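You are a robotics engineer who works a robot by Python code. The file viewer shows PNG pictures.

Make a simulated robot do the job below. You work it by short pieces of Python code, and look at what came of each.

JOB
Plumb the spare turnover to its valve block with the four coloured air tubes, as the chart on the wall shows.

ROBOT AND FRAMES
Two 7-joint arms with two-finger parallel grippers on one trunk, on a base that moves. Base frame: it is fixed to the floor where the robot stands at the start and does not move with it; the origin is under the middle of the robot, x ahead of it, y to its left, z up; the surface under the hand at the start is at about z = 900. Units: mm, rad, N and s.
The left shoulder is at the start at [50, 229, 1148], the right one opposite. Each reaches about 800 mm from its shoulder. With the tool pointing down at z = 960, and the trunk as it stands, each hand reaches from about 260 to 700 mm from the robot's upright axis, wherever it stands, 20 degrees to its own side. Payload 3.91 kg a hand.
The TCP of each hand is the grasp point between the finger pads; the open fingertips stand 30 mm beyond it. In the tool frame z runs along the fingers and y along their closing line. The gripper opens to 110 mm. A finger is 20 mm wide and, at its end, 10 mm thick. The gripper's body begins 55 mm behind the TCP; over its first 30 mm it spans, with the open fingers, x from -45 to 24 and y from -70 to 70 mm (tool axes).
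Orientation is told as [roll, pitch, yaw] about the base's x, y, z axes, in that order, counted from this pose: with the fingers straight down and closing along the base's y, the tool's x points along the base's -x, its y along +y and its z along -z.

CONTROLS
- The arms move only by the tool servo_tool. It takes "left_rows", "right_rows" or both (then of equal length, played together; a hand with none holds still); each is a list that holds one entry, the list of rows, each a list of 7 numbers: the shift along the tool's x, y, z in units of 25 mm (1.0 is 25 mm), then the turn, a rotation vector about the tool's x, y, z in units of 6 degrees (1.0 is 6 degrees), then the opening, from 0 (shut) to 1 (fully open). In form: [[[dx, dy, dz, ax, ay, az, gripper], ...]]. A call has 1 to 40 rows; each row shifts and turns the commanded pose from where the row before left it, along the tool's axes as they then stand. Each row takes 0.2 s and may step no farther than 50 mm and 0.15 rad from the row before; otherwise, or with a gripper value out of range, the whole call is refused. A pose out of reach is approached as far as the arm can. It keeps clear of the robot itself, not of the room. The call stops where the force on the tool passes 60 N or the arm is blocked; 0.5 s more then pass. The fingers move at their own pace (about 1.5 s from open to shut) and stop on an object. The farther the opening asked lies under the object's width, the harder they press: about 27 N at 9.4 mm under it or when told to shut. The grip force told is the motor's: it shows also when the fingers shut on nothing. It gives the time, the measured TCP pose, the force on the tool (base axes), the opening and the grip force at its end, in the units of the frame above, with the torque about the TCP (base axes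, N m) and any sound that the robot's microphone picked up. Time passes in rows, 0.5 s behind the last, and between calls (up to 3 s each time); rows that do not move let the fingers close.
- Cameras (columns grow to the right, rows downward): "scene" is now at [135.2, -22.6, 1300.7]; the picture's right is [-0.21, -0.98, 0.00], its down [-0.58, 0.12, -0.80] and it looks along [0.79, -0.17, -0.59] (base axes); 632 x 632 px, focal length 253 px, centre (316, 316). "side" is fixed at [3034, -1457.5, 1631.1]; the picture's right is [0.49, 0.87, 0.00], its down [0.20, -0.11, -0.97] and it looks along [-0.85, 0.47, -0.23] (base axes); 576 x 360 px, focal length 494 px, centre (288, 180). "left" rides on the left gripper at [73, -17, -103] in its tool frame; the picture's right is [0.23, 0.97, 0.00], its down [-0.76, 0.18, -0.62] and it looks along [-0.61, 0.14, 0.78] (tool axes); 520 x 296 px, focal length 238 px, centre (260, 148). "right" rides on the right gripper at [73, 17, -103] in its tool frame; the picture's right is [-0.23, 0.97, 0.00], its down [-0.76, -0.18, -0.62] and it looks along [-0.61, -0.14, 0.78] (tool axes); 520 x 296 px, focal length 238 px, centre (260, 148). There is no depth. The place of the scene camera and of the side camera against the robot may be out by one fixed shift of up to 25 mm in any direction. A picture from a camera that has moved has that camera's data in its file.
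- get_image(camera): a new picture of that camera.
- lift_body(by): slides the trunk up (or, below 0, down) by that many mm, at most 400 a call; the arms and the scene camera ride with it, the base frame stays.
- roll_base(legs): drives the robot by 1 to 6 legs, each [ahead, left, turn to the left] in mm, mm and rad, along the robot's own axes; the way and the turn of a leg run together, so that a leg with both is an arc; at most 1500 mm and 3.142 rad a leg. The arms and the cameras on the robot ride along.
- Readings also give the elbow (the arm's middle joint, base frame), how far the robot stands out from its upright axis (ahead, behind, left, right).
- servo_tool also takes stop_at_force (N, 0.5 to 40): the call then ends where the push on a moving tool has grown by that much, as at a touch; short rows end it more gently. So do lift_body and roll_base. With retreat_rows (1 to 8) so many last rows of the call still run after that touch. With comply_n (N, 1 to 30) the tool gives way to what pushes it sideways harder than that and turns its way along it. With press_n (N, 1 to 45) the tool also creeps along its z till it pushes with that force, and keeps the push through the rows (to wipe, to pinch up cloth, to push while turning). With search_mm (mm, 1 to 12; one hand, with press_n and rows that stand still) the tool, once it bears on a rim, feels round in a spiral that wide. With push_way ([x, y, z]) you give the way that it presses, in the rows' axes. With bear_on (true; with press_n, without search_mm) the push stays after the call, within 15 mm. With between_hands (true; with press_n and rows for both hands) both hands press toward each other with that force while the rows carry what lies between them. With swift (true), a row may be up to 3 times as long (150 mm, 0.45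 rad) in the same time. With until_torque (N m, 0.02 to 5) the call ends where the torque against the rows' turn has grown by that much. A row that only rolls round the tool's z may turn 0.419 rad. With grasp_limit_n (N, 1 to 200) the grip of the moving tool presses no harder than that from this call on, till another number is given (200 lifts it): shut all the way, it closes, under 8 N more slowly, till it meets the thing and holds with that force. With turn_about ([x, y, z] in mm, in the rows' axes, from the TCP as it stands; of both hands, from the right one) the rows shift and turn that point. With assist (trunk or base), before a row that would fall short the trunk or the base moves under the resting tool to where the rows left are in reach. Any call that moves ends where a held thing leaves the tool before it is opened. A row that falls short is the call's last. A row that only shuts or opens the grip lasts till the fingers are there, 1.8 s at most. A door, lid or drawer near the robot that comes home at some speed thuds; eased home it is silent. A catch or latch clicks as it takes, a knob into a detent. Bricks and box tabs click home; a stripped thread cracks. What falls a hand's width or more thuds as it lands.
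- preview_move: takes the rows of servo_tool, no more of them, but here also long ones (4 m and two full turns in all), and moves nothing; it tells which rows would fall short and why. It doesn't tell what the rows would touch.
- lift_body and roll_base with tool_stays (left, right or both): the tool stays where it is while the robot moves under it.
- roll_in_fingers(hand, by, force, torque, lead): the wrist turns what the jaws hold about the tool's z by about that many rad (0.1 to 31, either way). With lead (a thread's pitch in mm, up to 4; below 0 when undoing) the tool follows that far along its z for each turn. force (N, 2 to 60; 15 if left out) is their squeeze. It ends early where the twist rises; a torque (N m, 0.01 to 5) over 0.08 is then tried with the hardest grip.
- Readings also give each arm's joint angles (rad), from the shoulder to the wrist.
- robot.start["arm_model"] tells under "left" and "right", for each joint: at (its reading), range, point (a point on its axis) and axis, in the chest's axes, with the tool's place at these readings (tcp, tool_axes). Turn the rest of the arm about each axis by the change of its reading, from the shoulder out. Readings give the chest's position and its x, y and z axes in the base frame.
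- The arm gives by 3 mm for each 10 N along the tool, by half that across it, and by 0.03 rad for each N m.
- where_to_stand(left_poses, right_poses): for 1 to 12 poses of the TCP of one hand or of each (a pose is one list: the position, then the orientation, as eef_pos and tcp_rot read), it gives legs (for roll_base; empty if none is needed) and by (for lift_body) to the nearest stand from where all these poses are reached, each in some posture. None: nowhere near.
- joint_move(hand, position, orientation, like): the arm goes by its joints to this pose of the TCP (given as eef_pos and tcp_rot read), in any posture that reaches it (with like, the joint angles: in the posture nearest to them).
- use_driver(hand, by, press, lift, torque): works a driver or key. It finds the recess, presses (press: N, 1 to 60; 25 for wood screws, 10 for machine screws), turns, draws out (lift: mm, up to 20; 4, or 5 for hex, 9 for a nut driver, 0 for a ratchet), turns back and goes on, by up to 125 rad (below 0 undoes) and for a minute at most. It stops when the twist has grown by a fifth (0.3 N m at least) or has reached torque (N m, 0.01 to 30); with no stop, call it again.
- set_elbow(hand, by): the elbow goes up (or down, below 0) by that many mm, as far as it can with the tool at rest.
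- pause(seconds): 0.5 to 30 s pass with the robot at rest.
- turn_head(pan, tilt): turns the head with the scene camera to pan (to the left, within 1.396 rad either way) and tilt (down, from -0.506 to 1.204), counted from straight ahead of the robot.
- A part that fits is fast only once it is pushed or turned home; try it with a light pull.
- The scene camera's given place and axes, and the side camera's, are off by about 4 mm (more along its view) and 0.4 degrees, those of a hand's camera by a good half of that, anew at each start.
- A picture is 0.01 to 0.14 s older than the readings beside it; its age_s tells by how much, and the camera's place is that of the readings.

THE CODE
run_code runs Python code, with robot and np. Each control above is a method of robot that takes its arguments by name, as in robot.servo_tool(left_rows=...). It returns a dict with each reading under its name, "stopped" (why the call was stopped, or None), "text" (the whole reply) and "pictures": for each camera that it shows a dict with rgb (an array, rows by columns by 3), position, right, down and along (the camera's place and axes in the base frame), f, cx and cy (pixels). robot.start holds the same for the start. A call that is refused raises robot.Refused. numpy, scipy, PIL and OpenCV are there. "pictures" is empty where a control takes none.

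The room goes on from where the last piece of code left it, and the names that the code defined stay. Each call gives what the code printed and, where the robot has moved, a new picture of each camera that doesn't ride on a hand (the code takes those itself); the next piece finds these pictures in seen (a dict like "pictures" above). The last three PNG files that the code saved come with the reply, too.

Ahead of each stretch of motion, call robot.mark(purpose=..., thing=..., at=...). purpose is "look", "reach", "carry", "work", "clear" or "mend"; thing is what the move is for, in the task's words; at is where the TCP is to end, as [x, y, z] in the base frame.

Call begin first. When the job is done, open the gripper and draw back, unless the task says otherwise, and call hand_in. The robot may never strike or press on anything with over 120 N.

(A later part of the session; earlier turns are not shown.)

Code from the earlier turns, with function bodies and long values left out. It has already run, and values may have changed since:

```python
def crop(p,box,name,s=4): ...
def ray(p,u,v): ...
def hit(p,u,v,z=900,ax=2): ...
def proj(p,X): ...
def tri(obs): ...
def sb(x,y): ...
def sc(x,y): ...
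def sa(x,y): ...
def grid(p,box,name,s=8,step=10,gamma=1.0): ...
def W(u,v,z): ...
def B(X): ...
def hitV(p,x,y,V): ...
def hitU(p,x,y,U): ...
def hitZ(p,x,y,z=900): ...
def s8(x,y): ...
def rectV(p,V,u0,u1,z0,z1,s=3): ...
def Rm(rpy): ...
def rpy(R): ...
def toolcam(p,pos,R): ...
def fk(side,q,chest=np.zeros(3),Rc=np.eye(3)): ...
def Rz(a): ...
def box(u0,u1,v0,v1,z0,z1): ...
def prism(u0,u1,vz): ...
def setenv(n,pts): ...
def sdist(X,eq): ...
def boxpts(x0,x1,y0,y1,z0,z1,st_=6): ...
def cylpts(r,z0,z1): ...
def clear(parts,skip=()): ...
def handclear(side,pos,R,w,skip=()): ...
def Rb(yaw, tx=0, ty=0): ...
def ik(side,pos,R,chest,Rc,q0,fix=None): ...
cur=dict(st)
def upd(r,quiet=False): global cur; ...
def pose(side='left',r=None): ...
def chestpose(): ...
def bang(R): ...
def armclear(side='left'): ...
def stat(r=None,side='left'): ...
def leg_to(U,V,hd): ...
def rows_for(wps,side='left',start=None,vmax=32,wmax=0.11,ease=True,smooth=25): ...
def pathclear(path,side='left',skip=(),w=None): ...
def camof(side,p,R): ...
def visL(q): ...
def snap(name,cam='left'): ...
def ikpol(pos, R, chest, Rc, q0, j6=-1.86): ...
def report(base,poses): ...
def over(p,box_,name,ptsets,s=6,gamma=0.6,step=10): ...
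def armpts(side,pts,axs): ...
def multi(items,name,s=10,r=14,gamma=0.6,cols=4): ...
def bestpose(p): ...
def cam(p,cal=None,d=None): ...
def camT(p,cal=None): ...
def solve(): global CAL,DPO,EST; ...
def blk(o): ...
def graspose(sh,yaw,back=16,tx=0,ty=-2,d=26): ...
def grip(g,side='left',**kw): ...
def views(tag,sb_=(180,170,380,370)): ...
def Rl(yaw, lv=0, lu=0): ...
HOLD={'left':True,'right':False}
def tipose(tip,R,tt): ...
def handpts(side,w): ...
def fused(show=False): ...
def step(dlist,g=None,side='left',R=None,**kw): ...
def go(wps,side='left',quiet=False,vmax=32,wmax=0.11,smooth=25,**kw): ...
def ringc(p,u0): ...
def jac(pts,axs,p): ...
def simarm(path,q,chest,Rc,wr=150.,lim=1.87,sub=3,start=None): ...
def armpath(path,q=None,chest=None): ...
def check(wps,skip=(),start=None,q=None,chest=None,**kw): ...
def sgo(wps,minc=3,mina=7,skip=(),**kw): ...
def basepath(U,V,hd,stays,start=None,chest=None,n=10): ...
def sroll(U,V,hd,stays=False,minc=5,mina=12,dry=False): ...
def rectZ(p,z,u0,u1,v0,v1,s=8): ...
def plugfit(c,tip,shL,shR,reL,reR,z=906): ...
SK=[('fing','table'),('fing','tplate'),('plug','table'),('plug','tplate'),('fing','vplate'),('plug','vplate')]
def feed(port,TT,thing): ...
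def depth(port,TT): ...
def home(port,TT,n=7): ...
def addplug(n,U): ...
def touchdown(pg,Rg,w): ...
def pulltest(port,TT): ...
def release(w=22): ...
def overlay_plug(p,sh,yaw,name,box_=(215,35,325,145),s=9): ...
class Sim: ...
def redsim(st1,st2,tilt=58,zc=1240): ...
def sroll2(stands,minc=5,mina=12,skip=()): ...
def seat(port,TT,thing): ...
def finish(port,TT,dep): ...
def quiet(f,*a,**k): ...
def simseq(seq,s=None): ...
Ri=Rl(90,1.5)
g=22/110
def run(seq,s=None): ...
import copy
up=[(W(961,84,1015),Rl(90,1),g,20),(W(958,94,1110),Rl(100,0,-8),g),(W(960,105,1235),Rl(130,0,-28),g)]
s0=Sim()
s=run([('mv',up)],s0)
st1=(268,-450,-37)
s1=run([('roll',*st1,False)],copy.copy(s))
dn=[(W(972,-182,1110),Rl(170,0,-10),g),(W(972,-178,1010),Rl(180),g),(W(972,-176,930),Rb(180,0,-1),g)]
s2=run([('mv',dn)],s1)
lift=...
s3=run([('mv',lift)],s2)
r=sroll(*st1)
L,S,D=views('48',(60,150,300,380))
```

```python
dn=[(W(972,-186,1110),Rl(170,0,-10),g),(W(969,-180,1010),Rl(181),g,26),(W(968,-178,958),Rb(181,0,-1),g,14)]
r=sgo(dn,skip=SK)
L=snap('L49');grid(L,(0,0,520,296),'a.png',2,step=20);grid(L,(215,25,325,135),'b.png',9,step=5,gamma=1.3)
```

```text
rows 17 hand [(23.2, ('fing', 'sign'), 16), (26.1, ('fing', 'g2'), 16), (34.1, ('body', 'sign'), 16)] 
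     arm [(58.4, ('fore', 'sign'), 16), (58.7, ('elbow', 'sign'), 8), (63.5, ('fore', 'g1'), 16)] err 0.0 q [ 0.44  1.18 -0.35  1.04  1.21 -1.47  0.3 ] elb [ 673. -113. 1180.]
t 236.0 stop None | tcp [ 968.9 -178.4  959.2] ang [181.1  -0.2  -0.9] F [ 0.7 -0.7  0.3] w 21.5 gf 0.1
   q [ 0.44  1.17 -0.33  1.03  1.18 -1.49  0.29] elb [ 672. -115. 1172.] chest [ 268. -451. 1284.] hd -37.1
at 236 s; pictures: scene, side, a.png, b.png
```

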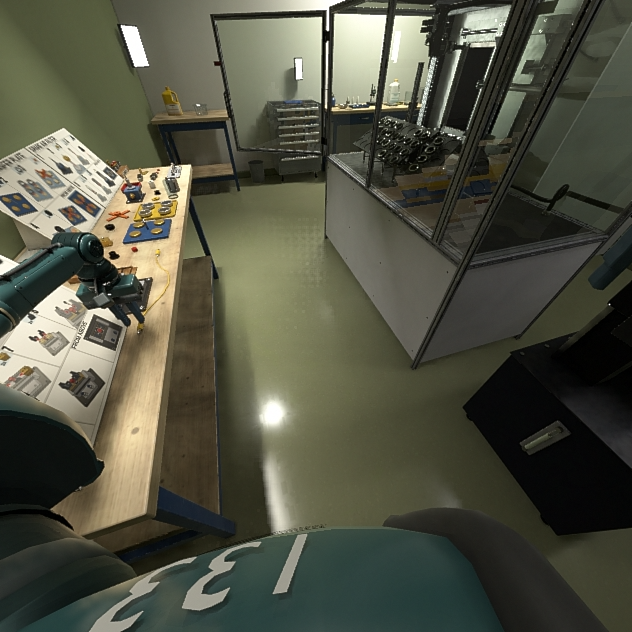

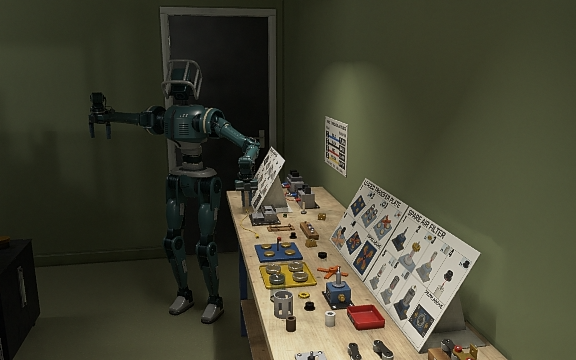

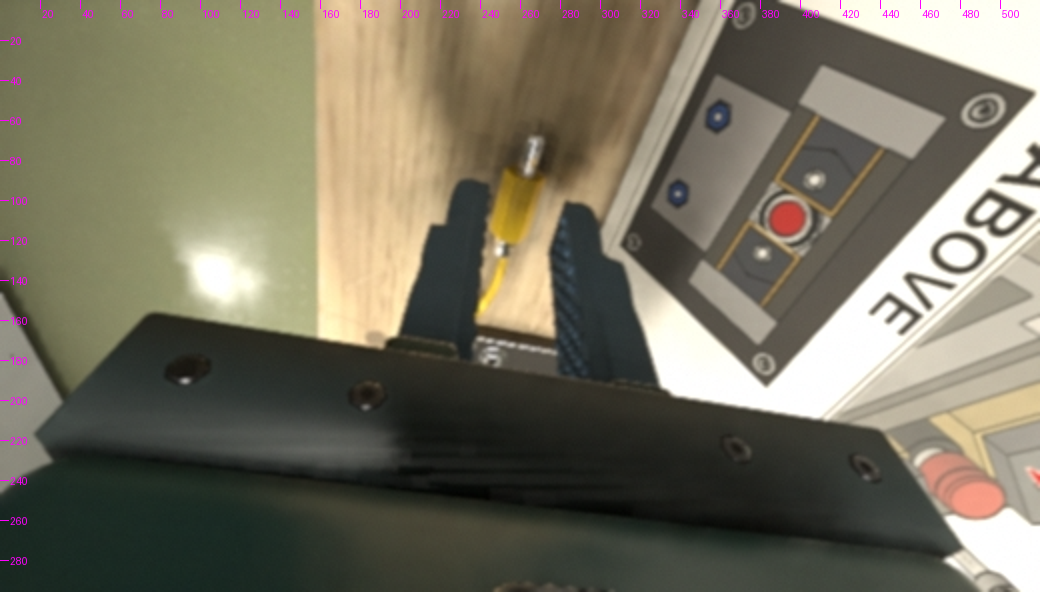

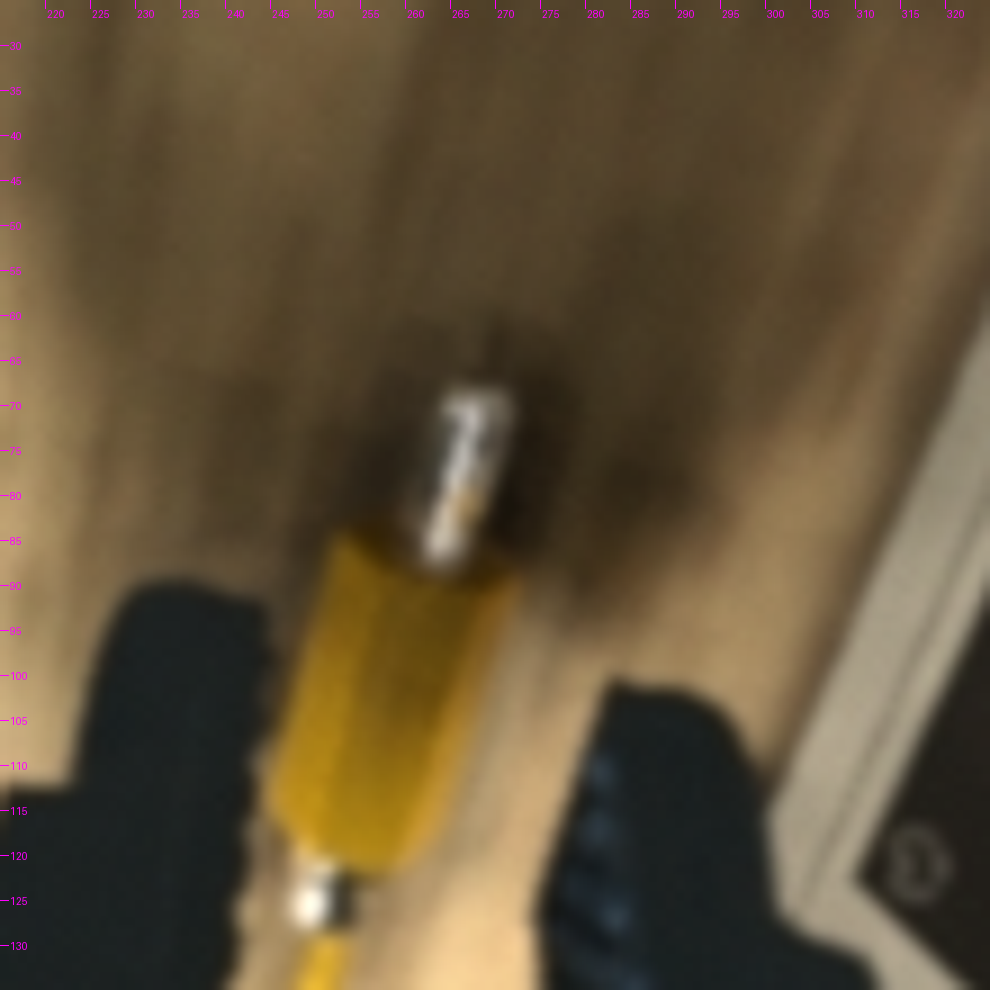

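```python
sh,yaw=plugfit(cam(L),(267.8,68.3),(252.5,83.8),(273,88.3),(244.7,113.7),(263.7,117.7));yaw%=360
overlay_plug(L,sh,yaw,'a.png')
print('sign foot',hitZ(cam(L),300,112,901),hitZ(cam(L),325,58,901),hitZ(cam(L),348,0,901))
pg,Rg=graspose(sh,yaw,back=15.3,tx=0,ty=-1.0,d=24.3);print(B(pg),yaw)
check([(pg+[0,0,15],Rg,22/110),(pg,Rg,22/110)],SK);
```

```text
sh [ 963.69 -178.23  906.  ] len 24.9 stem 13.0 w 14.7 14.8 yaw 179.7 179.6
sign foot [ 979.67 -144.11  901.  ] [ 936.49 -142.55  901.  ] [ 902.62 -143.45  901.  ]
[ 978.57 -178.32  930.3 ] 179.65617760707744
rows 3 hand [(9.9, ('fing', 'sign'), 2), (20.6, ('body', 'sign'), 2), (24.0, ('fing', 'g2'), 0)] 
     arm [(61.6, ('fore', 'sign'), 0), (65.0, ('elbow', 'sign'), 0), (66.5, ('fore', 'g1'), 0)] err 0.0 q [ 0.51  1.09 -0.37  0.9   1.12 -1.44  0.2 ] elb [ 681. -135. 1163.]
at 236 s; pictures: a.png
```

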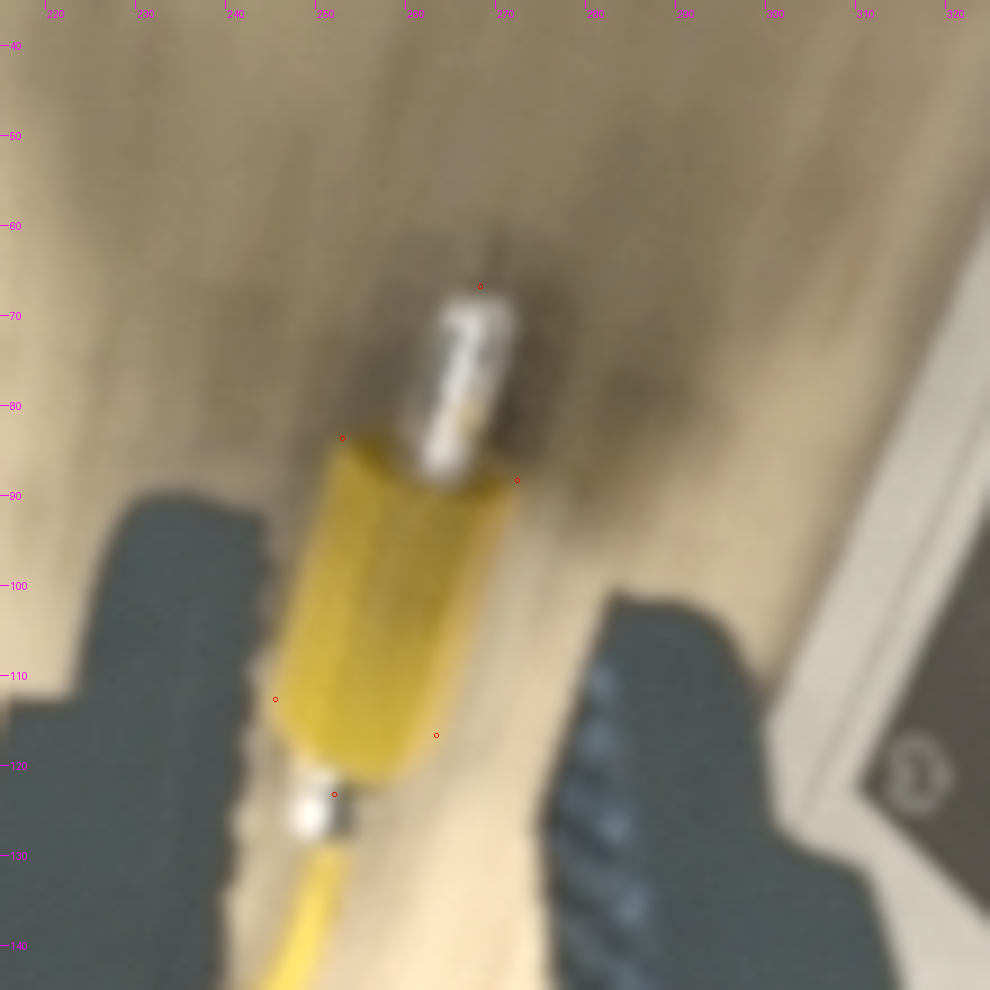

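```python
sh=sh+[0.4,0,0];pg,Rg=graspose(sh,yaw,back=15.3,tx=0,ty=-1.0,d=24.3)
t,R=touchdown(pg,Rg,22)
a=W(np.cos(np.radians(yaw)),np.sin(np.radians(yaw)),0)
print('TT pred',R.T@(W(*sh)+14*a-t))
L=snap('L50');grid(L,(215,45,325,155),'b.png',9,step=5,gamma=0.8)
```

```text
t 238.0 stop None | tcp [ 977.5 -177.8  930.4] ang [179.9   0.3  -0.9] F [0.  0.  2.1] w 21.5 gf 0.2
   q [ 0.51  1.09 -0.36  0.89  1.12 -1.44  0.2 ] elb [ 680. -135. 1163.] chest [ 267. -451. 1284.] hd -37.1
t 239.0 stop None | tcp [ 978.2 -178.4  930.7] ang [179.7   0.1  -1. ] F [0.1 2.  2.5] w 13.7 gf 27.3
   q [ 0.51  1.09 -0.36  0.89  1.12 -1.44  0.19] elb [ 679. -135. 1162.] chest [ 268. -451. 1284.] hd -37.1
read [ 978.18 -178.38  930.7 ] cam [ 977.16 -177.46  930.55] fk [ 978.38 -177.43  930.86]
TT pred [28.26 -0.41 24.21]
at 239 s; pictures: scene, side, b.png
```

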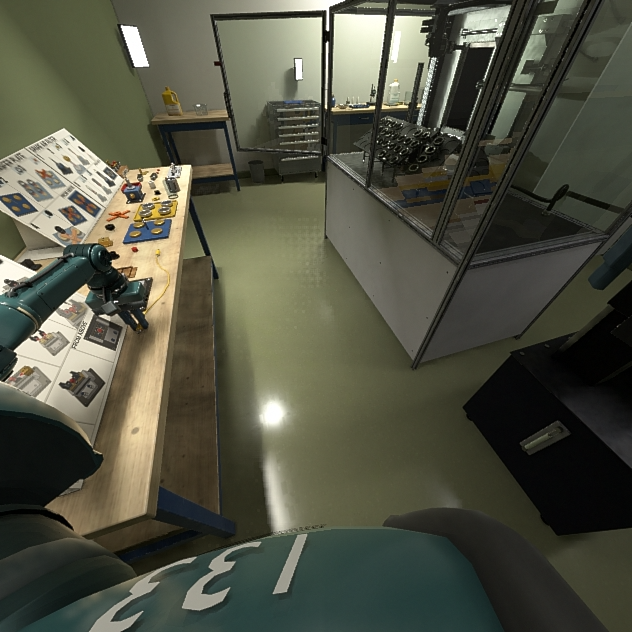

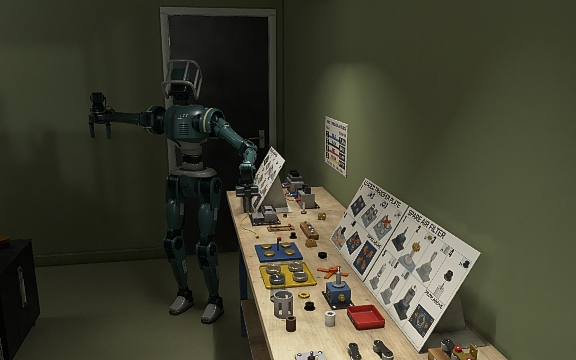

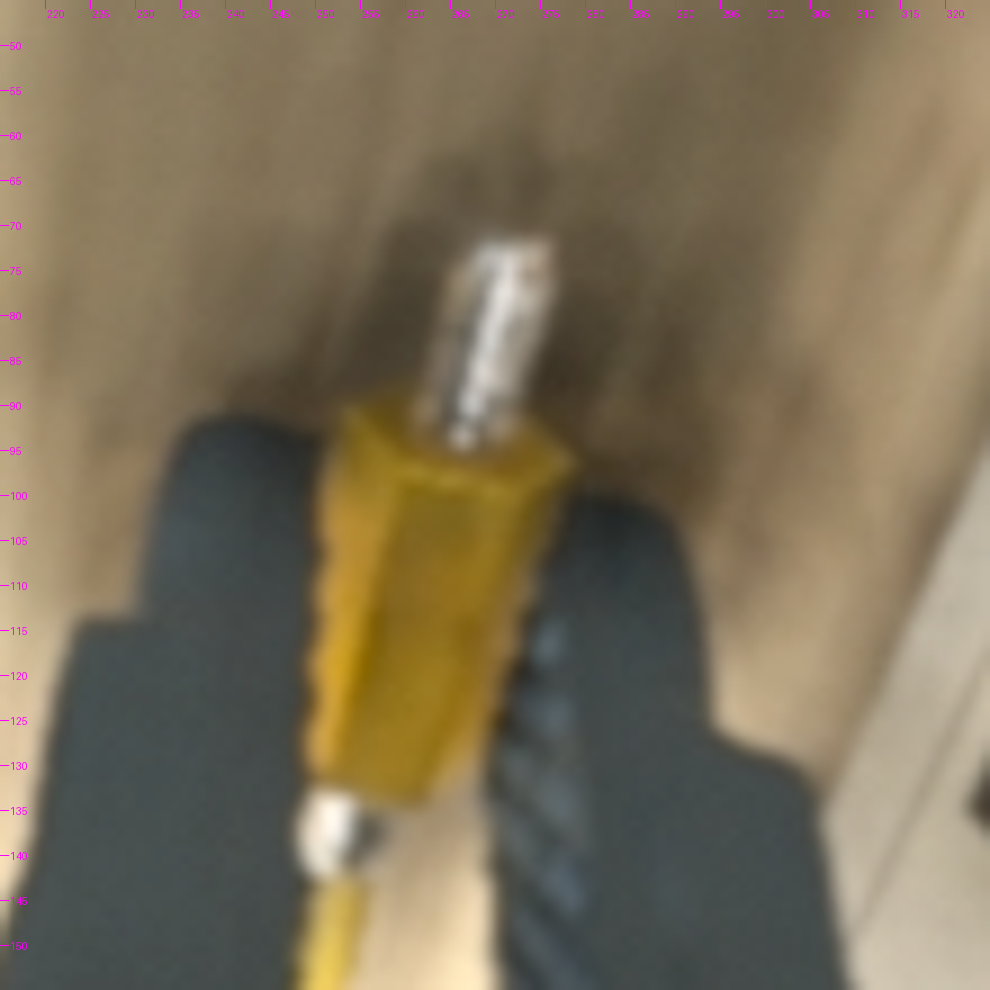

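```python
TT=np.array([29.0,-0.1,24.1])
t,R=fused()
Rtop=Rz(np.radians(-12))@Rl(180,0,-60)
lift=[(t+W(1,-2,13),R,0,6),(W(998,-205,1020),Rl(180,0,-4),0,20),(W(1048,-218,1150),Rl(180,0,-25),0,24),(W(1072,-219,1300),Rz(np.radians(-4))@Rl(180,0,-48),0,24),(W(1068,-217,1565),Rtop,0,32)]
s3=run([('mv',lift)])
for st in [(128,-268,-17.7),(128,-280,-15),(118,-268,-17.7)]:
    print(st);s4=run([('roll',*st,False)],copy.copy(s3))
    lay=[(W(818,230,1400),Rl(180,0,-57),0),(W(818,233,1255),Rl(180,0,-55),0),(W(718,233,1208),Rl(180,0,-45),0),(W(638,230,1135),Rl(180,0,-25),0),(W(600,226,1072),Rl(180,0,-8),0)]
    s5=run([('mv',lay)],s4)
    port4=np.array([704.8,99.5,943.9]);pre4=tipose(port4-[0,4.5,0],Ri,TT)
    ov=[(W(640,190,1070),Rl(168),0),(W(695,110,1072),Rl(140),0),(W(712,67,1066),Rl(122,2),0),(W(709,65,1005),Rl(105,2),0),(W(705,66,990),Rl(92,2),0),(pre4,Ri,0)]
    s6=run([('mv',ov)],s5)
```

```text
((14.5, ('fing', 'sign')), (66.1, ('fore', 'sign')), np.float64(0.0), 'q4min', np.float64(0.39), 'q7', np.float64(-0.28), np.float64(0.35), 'q6', np.float64(-1.6))
   end [1068. -217. 1565.] [ 2.26  0.77 -0.56  0.39  0.43 -1.45 -0.28] elb [ 704. -232. 1444.]
(128, -268, -17.7)
    ((60.3, ('body', 'wall')), (87.4, ('wrist', 'wall')), np.float64(0.0), 'q4min', np.float64(0.39), 'q7', np.float64(-0.28), np.float64(-0.28), 'q6', np.float64(-1.45))
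   end [ 806.  218. 1565.] [ 2.26  0.77 -0.56  0.39  0.43 -1.45 -0.28] elb [ 467.   83. 1444.]
    ((35.0, ('body', 'chart')), (53.9, ('wrist', 'chart')), np.float64(0.0), 'q4min', np.float64(0.51), 'q7', np.float64(-0.26), np.float64(0.03), 'q6', np.float64(-1.8))
   end [ 600.  226. 1072.] [-0.43  1.09  0.84  1.67  1.14 -1.8   0.03] elb [ 290.  216. 1160.]
    ((3.0, ('plug', 'vb')), (13.3, ('wrist', 'sign')), np.float64(5.3), 'q4min', np.float64(1.38), 'q7', np.float64(-1.21), np.float64(0.02), 'q6', np.float64(-1.79))
   end [705.  67. 969.] [-1.15  2.06  0.5   1.38  1.99 -0.93 -1.21] elb [ 469.  146. 1331.]
(128, -280, -15)
    ((42.9, ('body', 'wall')), (75.1, ('wrist', 'wall')), np.float64(0.0), 'q4min', np.float64(0.39), 'q7', np.float64(-0.28), np.float64(-0.28), 'q6', np.float64(-1.45))
   end [ 782.  237. 1565.] [ 2.26  0.77 -0.56  0.39  0.43 -1.45 -0.28] elb [ 450.   87. 1444.]
    ((35.0, ('body', 'chart')), (51.9, ('wrist', 'chart')), np.float64(0.0), 'q4min', np.float64(0.49), 'q7', np.float64(-0.27), np.float64(-0.0), 'q6', np.float64(-1.8))
   end [ 600.  226. 1072.] [-0.28  1.12  0.69  1.61  1.12 -1.8  -0.  ] elb [ 291.  208. 1160.]
    ((3.0, ('plug', 'vb')), (13.8, ('wrist', 'sign')), np.float64(0.0), 'q4min', np.float64(1.32), 'q7', np.float64(-1.24), np.float64(-0.01), 'q6', np.float64(-1.8))
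   end [705.  67. 969.] [ 0.68  1.05 -0.65  1.32  1.19 -1.56 -1.24] elb [ 416.  153. 1168.]
(118, -268, -17.7)
    ((60.3, ('body', 'wall')), (87.4, ('wrist', 'wall')), np.float64(0.0), 'q4min', np.float64(0.39), 'q7', np.float64(-0.28), np.float64(-0.28), 'q6', np.float64(-1.45))
   end [ 796.  218. 1565.] [ 2.26  0.77 -0.56  0.39  0.43 -1.45 -0.28] elb [ 457.   83. 1444.]
    ((35.0, ('body', 'chart')), (53.2, ('wrist', 'chart')), np.float64(0.0), 'q4min', np.float64(0.5), 'q7', np.float64(-0.27), np.float64(0.02), 'q6', np.float64(-1.8))
   end [ 600.  226. 1072.] [-0.37  1.1   0.78  1.63  1.12 -1.8   0.02] elb [ 290.  214. 1160.]
    ((3.0, ('plug', 'vb')), (13.6, ('wrist', 'sign')), np.float64(0.0), 'q4min', np.float64(1.33), 'q7', np.float64(-1.22), np.float64(0.01), 'q6', np.float64(-1.8))
   end [705.  67. 969.] [ 0.63  1.08 -0.59  1.33  1.19 -1.56 -1.22] elb [ 417.  158. 1168.]
at 239 s; pictures: none, as the robot has not moved
```

```python
lift=[(t+W(1,-2,13),R,0,6),(W(998,-205,1020),Rl(180,0,-4),0,20),(W(1048,-218,1150),Rl(180,0,-25),0,22),(W(1070,-219,1300),Rz(np.radians(-4))@Rl(180,0,-48),0,22),(W(1056,-214,1565),Rz(np.radians(-12))@Rl(180,0,-58),0,30)]
robot.mark(purpose='carry',thing='yellow air tube to valve port 4',at=list(map(float,pre4)))
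r=sgo(lift,skip=SK,smooth=50)
L=snap('L51');grid(L,(0,0,520,296),'a.png',2,step=20)
S=snap('S51','scene');grid(S,(0,0,300,380),'b.png',3,step=20,gamma=0.8)
D=snap('D51','side');grid(D,(200,40,320,240),'c.png',5,gamma=0.7)
```

```text
rows 31 hand [(14.0, ('fing', 'sign'), 0), (18.6, ('plug', 'fixt'), 3), (21.4, ('body', 'sign'), 0)] 
     arm [(66.1, ('fore', 'sign'), 0), (70.9, ('fore', 'g1'), 0), (73.1, ('elbow', 'sign'), 1)] err 0.0 q [ 2.25  0.79 -0.57  0.45  0.44 -1.52 -0.27] elb [ 705. -228. 1441.]
t 246.3 stop None | tcp [1055.4 -213.9 1560.4] ang [168.3   0.7 -58.3] F [ 0.5  0.1 -0.5] w 13.7 gf 26.9
   q [ 2.22  0.8  -0.53  0.49  0.42 -1.53 -0.26] elb [ 708. -227. 1432.] chest [ 268. -451. 1285.] hd -37.1
at 247 s; pictures: scene, side, a.png, b.png, c.png
```

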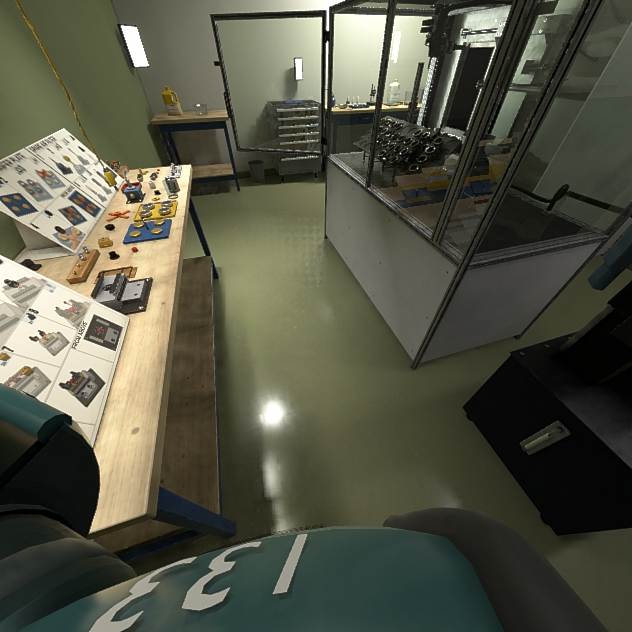

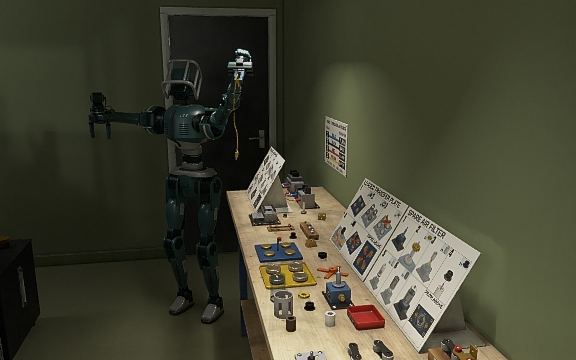

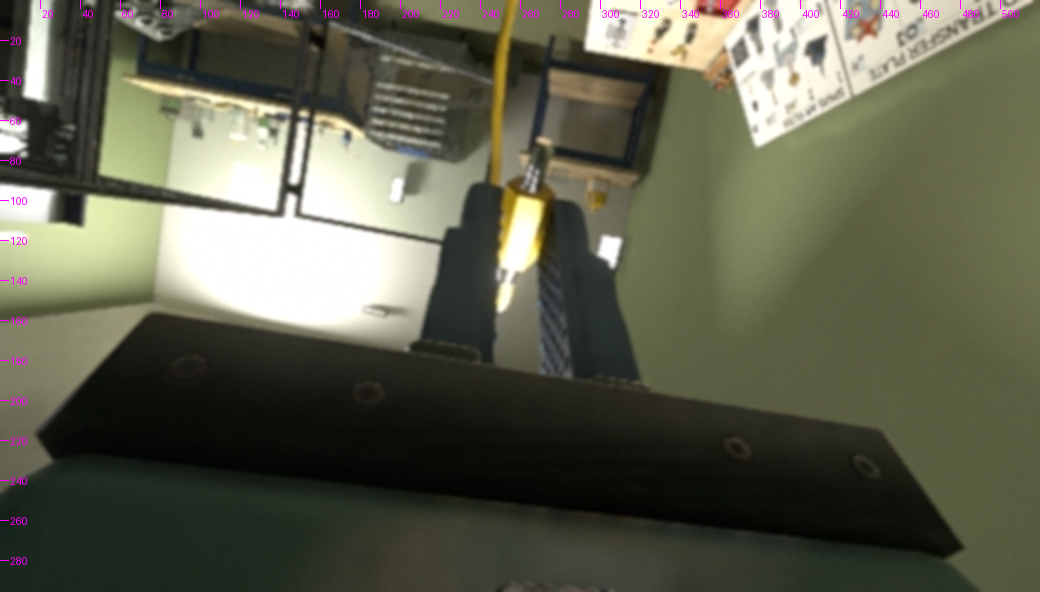

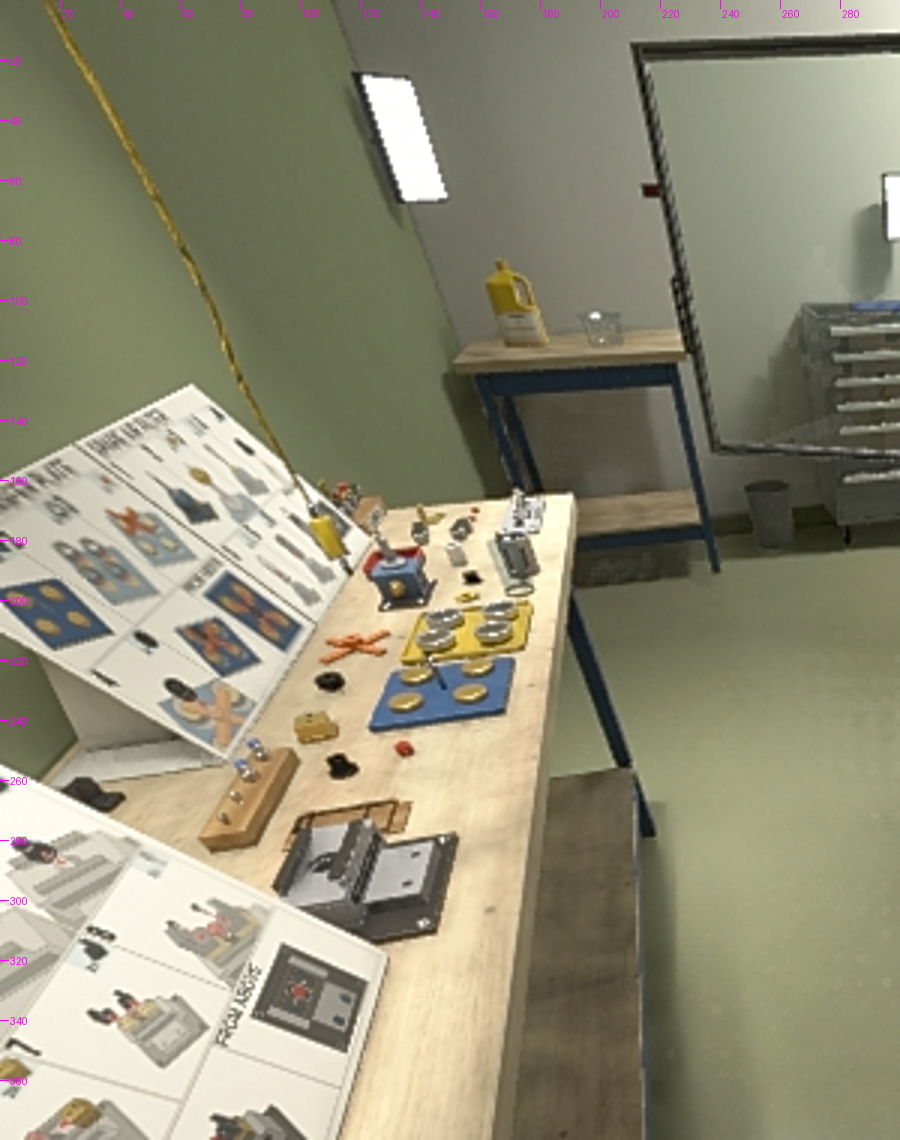

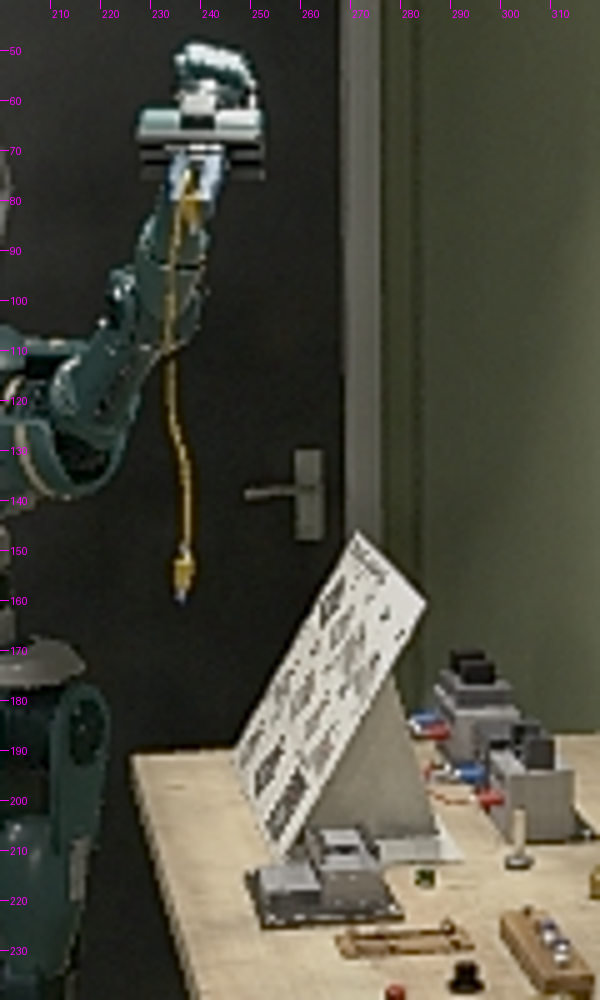

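```python
X=tri([(S,116,190),(D,236,160.3)]) if False else None
def tri2(obs):
    A=np.zeros((3,3));b=np.zeros(3)
    for p,x,y in obs:
        d=np.array(p['along'])+np.array(p['right'])*(x-p['cx'])/p['f']+np.array(p['down'])*(y-p['cy'])/p['f'];d/=np.linalg.norm(d)
        M=np.eye(3)-np.outer(d,d);A+=M;b+=M@np.array(p['position'])
    X=np.linalg.solve(A,b);return B(X)
print('B tip',tri2([(S,116,190),(D,236,160.3)]),'B body',tri2([(S,108.5,178.5),(D,236.5,154.5)]))
def hitU(p,x,y,U):
    d=B(np.array(p['along'])+np.array(p['right'])*(x-p['cx'])/p['f']+np.array(p['down'])*(y-p['cy'])/p['f']);o=B(p['position']);return o+d*(U-o[0])/d[0]
print('sign top far',hitU(D,285,160.5,1012),'tip at U',hitU(D,236,160.3,1130))
st2=(105,-272,-17.7)
path,o=sroll(*st2,dry=True)
for p in path: print(B(p[0]).round())
```

```text
B tip [1102.22 -241.21 1200.29] B body [1098.83 -238.98 1226.12]
sign top far [1012.     -0.64 1168.33] tip at U [1130.   -248.52 1201.04]
roll hand [(65.3, ('body', 'wall'), 9), (91.3, ('flange', 'wall'), 9)] arm [(92.6, ('wrist', 'wall'), 9), (111.7, ('fore', 'wall'), 9), (114.7, ('elbow', 'g1'), 5)] err 0.0 elb [ 449.   87. 1428.]
[1031. -170. 1560.]
[1005. -126. 1560.]
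[ 979.  -82. 1560.]
[ 951.  -39. 1560.]
[ 923.    4. 1560.]
[ 894.   47. 1560.]
[ 864.   89. 1560.]
[ 833.  131. 1560.]
[ 802.  172. 1560.]
[ 770.  212. 1560.]
at 247 s; pictures: none, as the robot has not moved
```

```python
r=sroll(*st2)
assert not r['stopped']
D=snap('D52a','side');grid(D,(260,40,380,240),'a.png',5,gamma=0.7)
wp=[(W(800,226,1440),Rl(182,0,-57),0),(W(825,233,1290),Rl(180,0,-55),0)]
r=sgo(wp,skip=SK,smooth=60,vmax=30)
S=snap('S52','scene');grid(S,(60,100,300,400),'b.png',3,step=20,gamma=0.8)
D=snap('D52','side');grid(D,(270,90,370,230),'c.png',7,gamma=0.7)
```

```text
roll hand [(65.3, ('body', 'wall'), 9), (91.3, ('flange', 'wall'), 9)] arm [(92.6, ('wrist', 'wall'), 9), (111.7, ('fore', 'wall'), 9), (114.7, ('elbow', 'g1'), 5)] err 0.0 elb [ 449.   87. 1428.]
t 249.5 stop None | tcp [ 772.   211.1 1560.8] ang [187.4   0.3 -58.3] F [-0.2 -0.3  0. ] w 13.7 gf 26.5
   q [ 2.22  0.8  -0.53  0.5   0.43 -1.54 -0.26] elb [ 449.   87. 1430.] chest [ 107. -272. 1284.] hd -17.8
rows 13 hand [(35.0, ('body', 'chart'), 12), (40.0, ('body', 'wall'), 12), (54.0, ('flange', 'chart'), 12)] 
     arm [(53.4, ('wrist', 'chart'), 12), (54.3, ('wrist', 'wall'), 12), (60.5, ('fore', 'chart'), 12)] err 0.0 q [ 1.04  1.14 -0.11  1.04  0.96 -1.26 -0.2 ] elb [ 428.  160. 1235.]
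t 254.8 stop None | tcp [ 825.1  232.5 1290.5] ang [180.1   0.6 -55.2] F [-0.8 -1.1  0.1] w 13.7 gf 27.3
   q [ 1.04  1.14 -0.11  1.03  0.96 -1.25 -0.21] elb [ 428.  160. 1236.] chest [ 106. -272. 1285.] hd -17.8
at 256 s; pictures: scene, side, a.png, b.png, c.png
```

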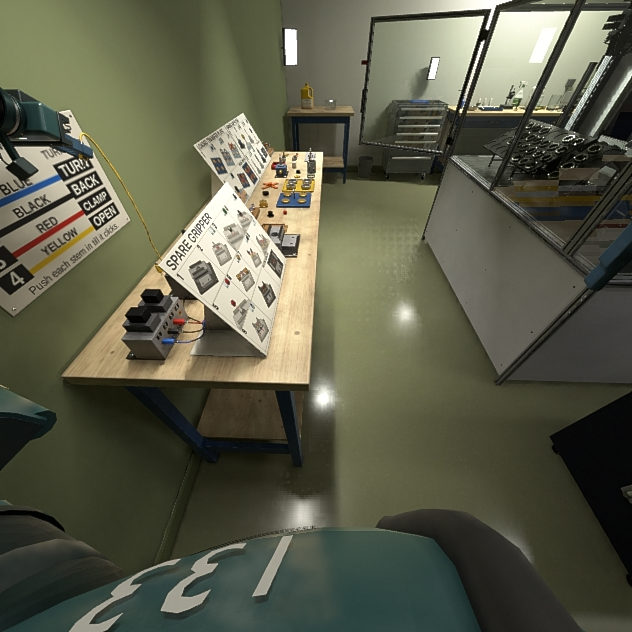

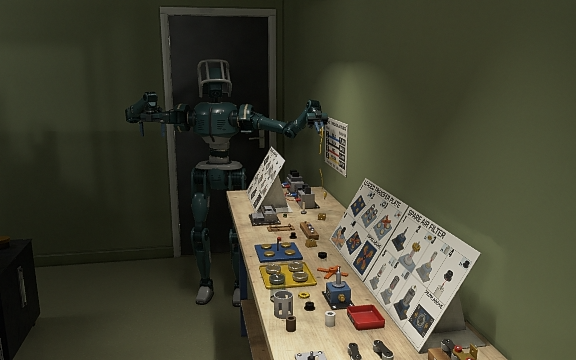

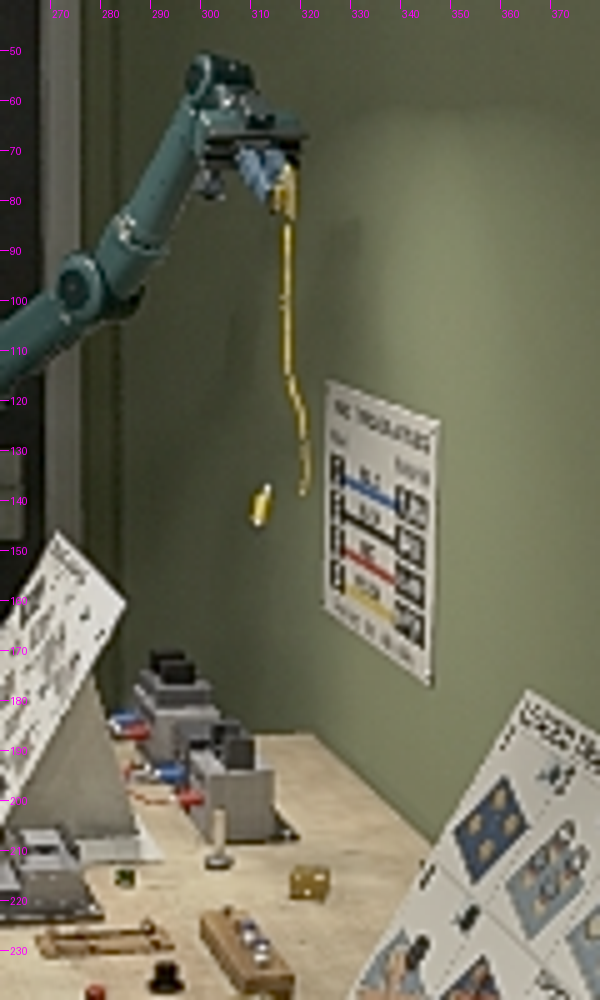

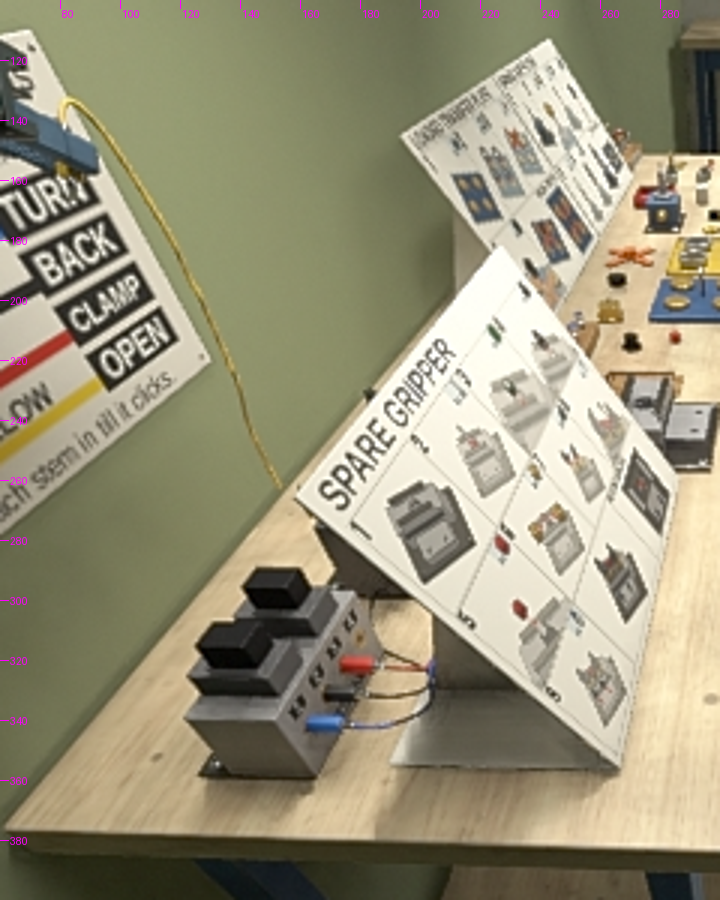

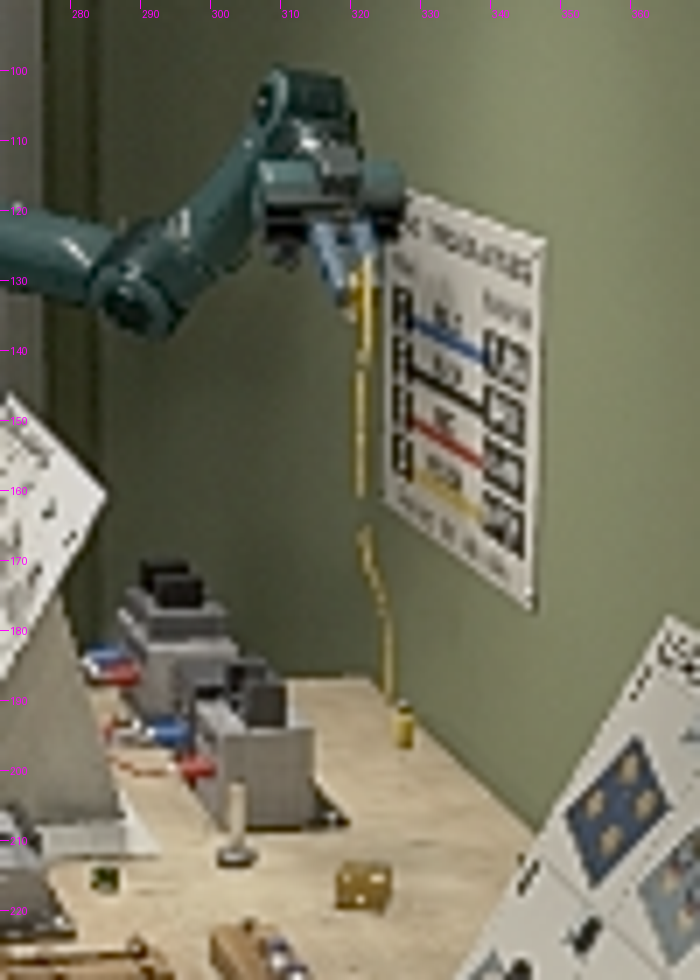

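```python
S=snap('S53','scene');grid(S,(120,220,200,300),'b.png',10,step=5,gamma=0.8)
D=snap('D53','side');grid(D,(290,160,350,220),'c.png',14,step=5,gamma=0.7)
print(cur['clock'],D['age_s'])
```

```text
254.8 0.104
at 259 s; pictures: b.png, c.png
```

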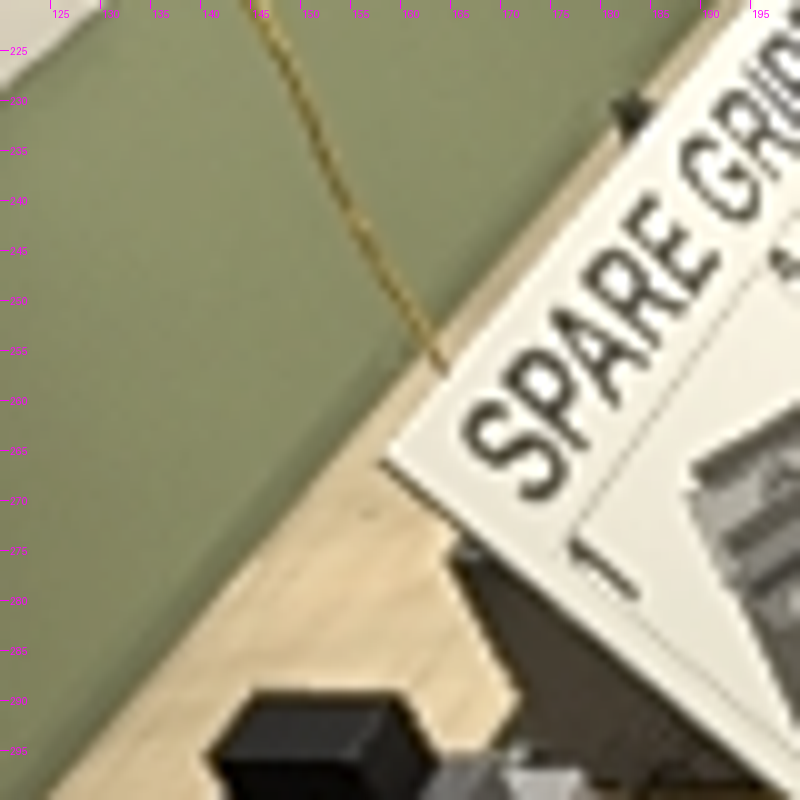

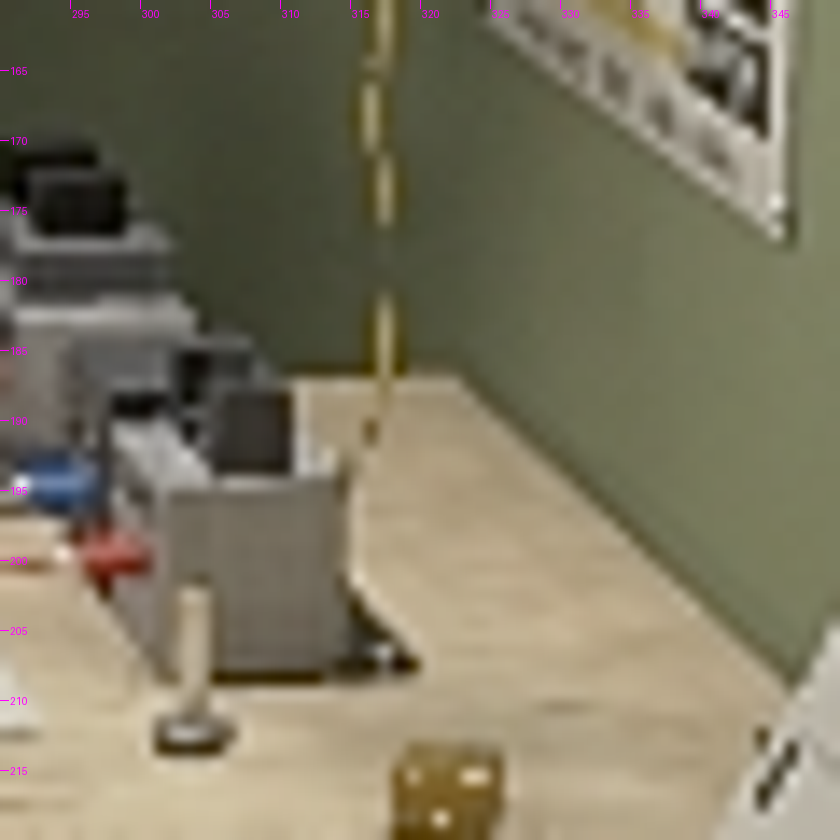

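```python
def swing(n=10):
    xs=[]
    for i in range(n):
        p=robot.get_image(camera='side')['pictures']['side'];a=p['rgb'][176:186,311:332].astype(float)
        sc=(a[...,0]-a[...,2]).clip(0).mean(0);sc=sc-np.median(sc);k=int(np.argmax(sc));w=sc[max(k-1,0):k+2].clip(0);xs.append(311.5+max(k-1,0)+(w*np.arange(len(w))).sum()/w.sum())
    return np.round(xs,1)
print(swing())
r=robot.pause(seconds=8);upd(r,True)
print(swing())
```

```text
[317.7 319.5 321.3 323.4 325.4 326.6 327.5 327.5 326.5 324.5]
[320.5 319.5 319.5 320.3 320.5 321.5 321.6 322.5 322.5 322.5]
at 272 s; pictures: scene, side
```

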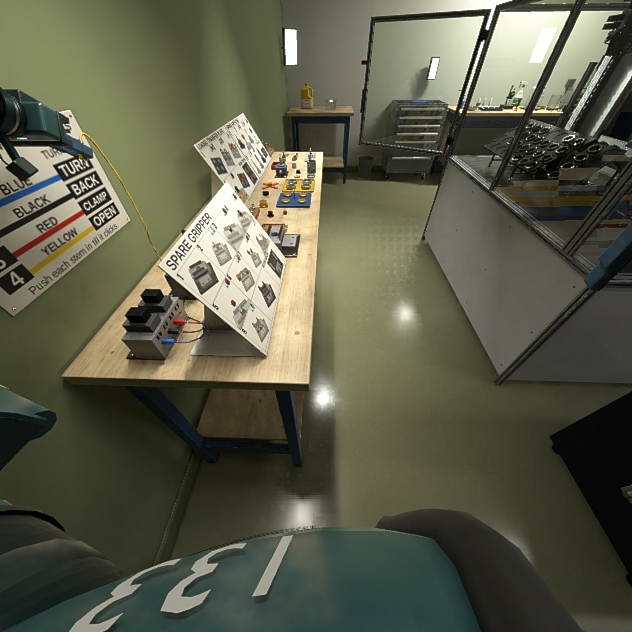

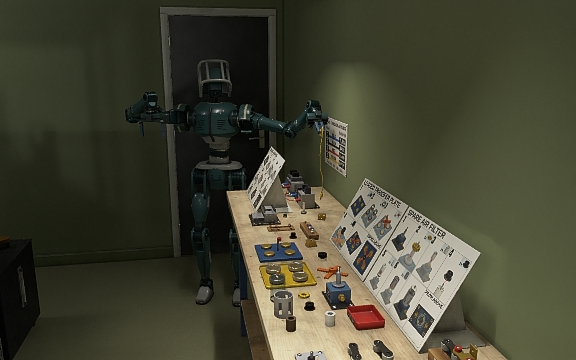

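```python
D=snap('D54','side');print(hitU(D,321,194,880))
lay=[(W(822,236,1252),Rl(180,0,-55),0,14),(W(722,236,1208),Rl(180,0,-45),0,20),(W(642,233,1135),Rl(180,0,-25),0,22),(W(602,228,1072),Rl(180,0,-8),0,22)]
r=sgo(lay,skip=SK,smooth=40)
L=snap('L55');grid(L,(0,0,520,296),'a.png',2,step=20)
S=snap('S55','scene');grid(S,(60,220,260,400),'b.png',5,step=10,gamma=0.8)
D=snap('D55','side');grid(D,(280,150,350,220),'c.png',13,step=5,gamma=0.7)
```

```text
[880.   217.83 953.92]
rows 19 hand [(32.0, ('body', 'chart'), 4), (37.0, ('body', 'wall'), 4), (46.5, ('fing', 'valve1'), 18)] 
     arm [(47.4, ('wrist', 'chart'), 3), (52.3, ('wrist', 'wall'), 3), (53.0, ('fore', 'chart'), 7)] err 0.0 q [-0.27  1.11  0.72  1.56  1.1  -1.8  -0.01] elb [ 293.  207. 1161.]
t 276.5 stop None | tcp [ 601.2  228.3 1073.1] ang [180.   -0.2  -7.8] F [-0.1  0.6 -0.6] w 13.7 gf 27.0
   q [-0.28  1.12  0.72  1.57  1.1  -1.8  -0.01] elb [ 295.  209. 1161.] chest [ 106. -272. 1285.] hd -17.8
at 277 s; pictures: scene, side, a.png, b.png, c.png
```

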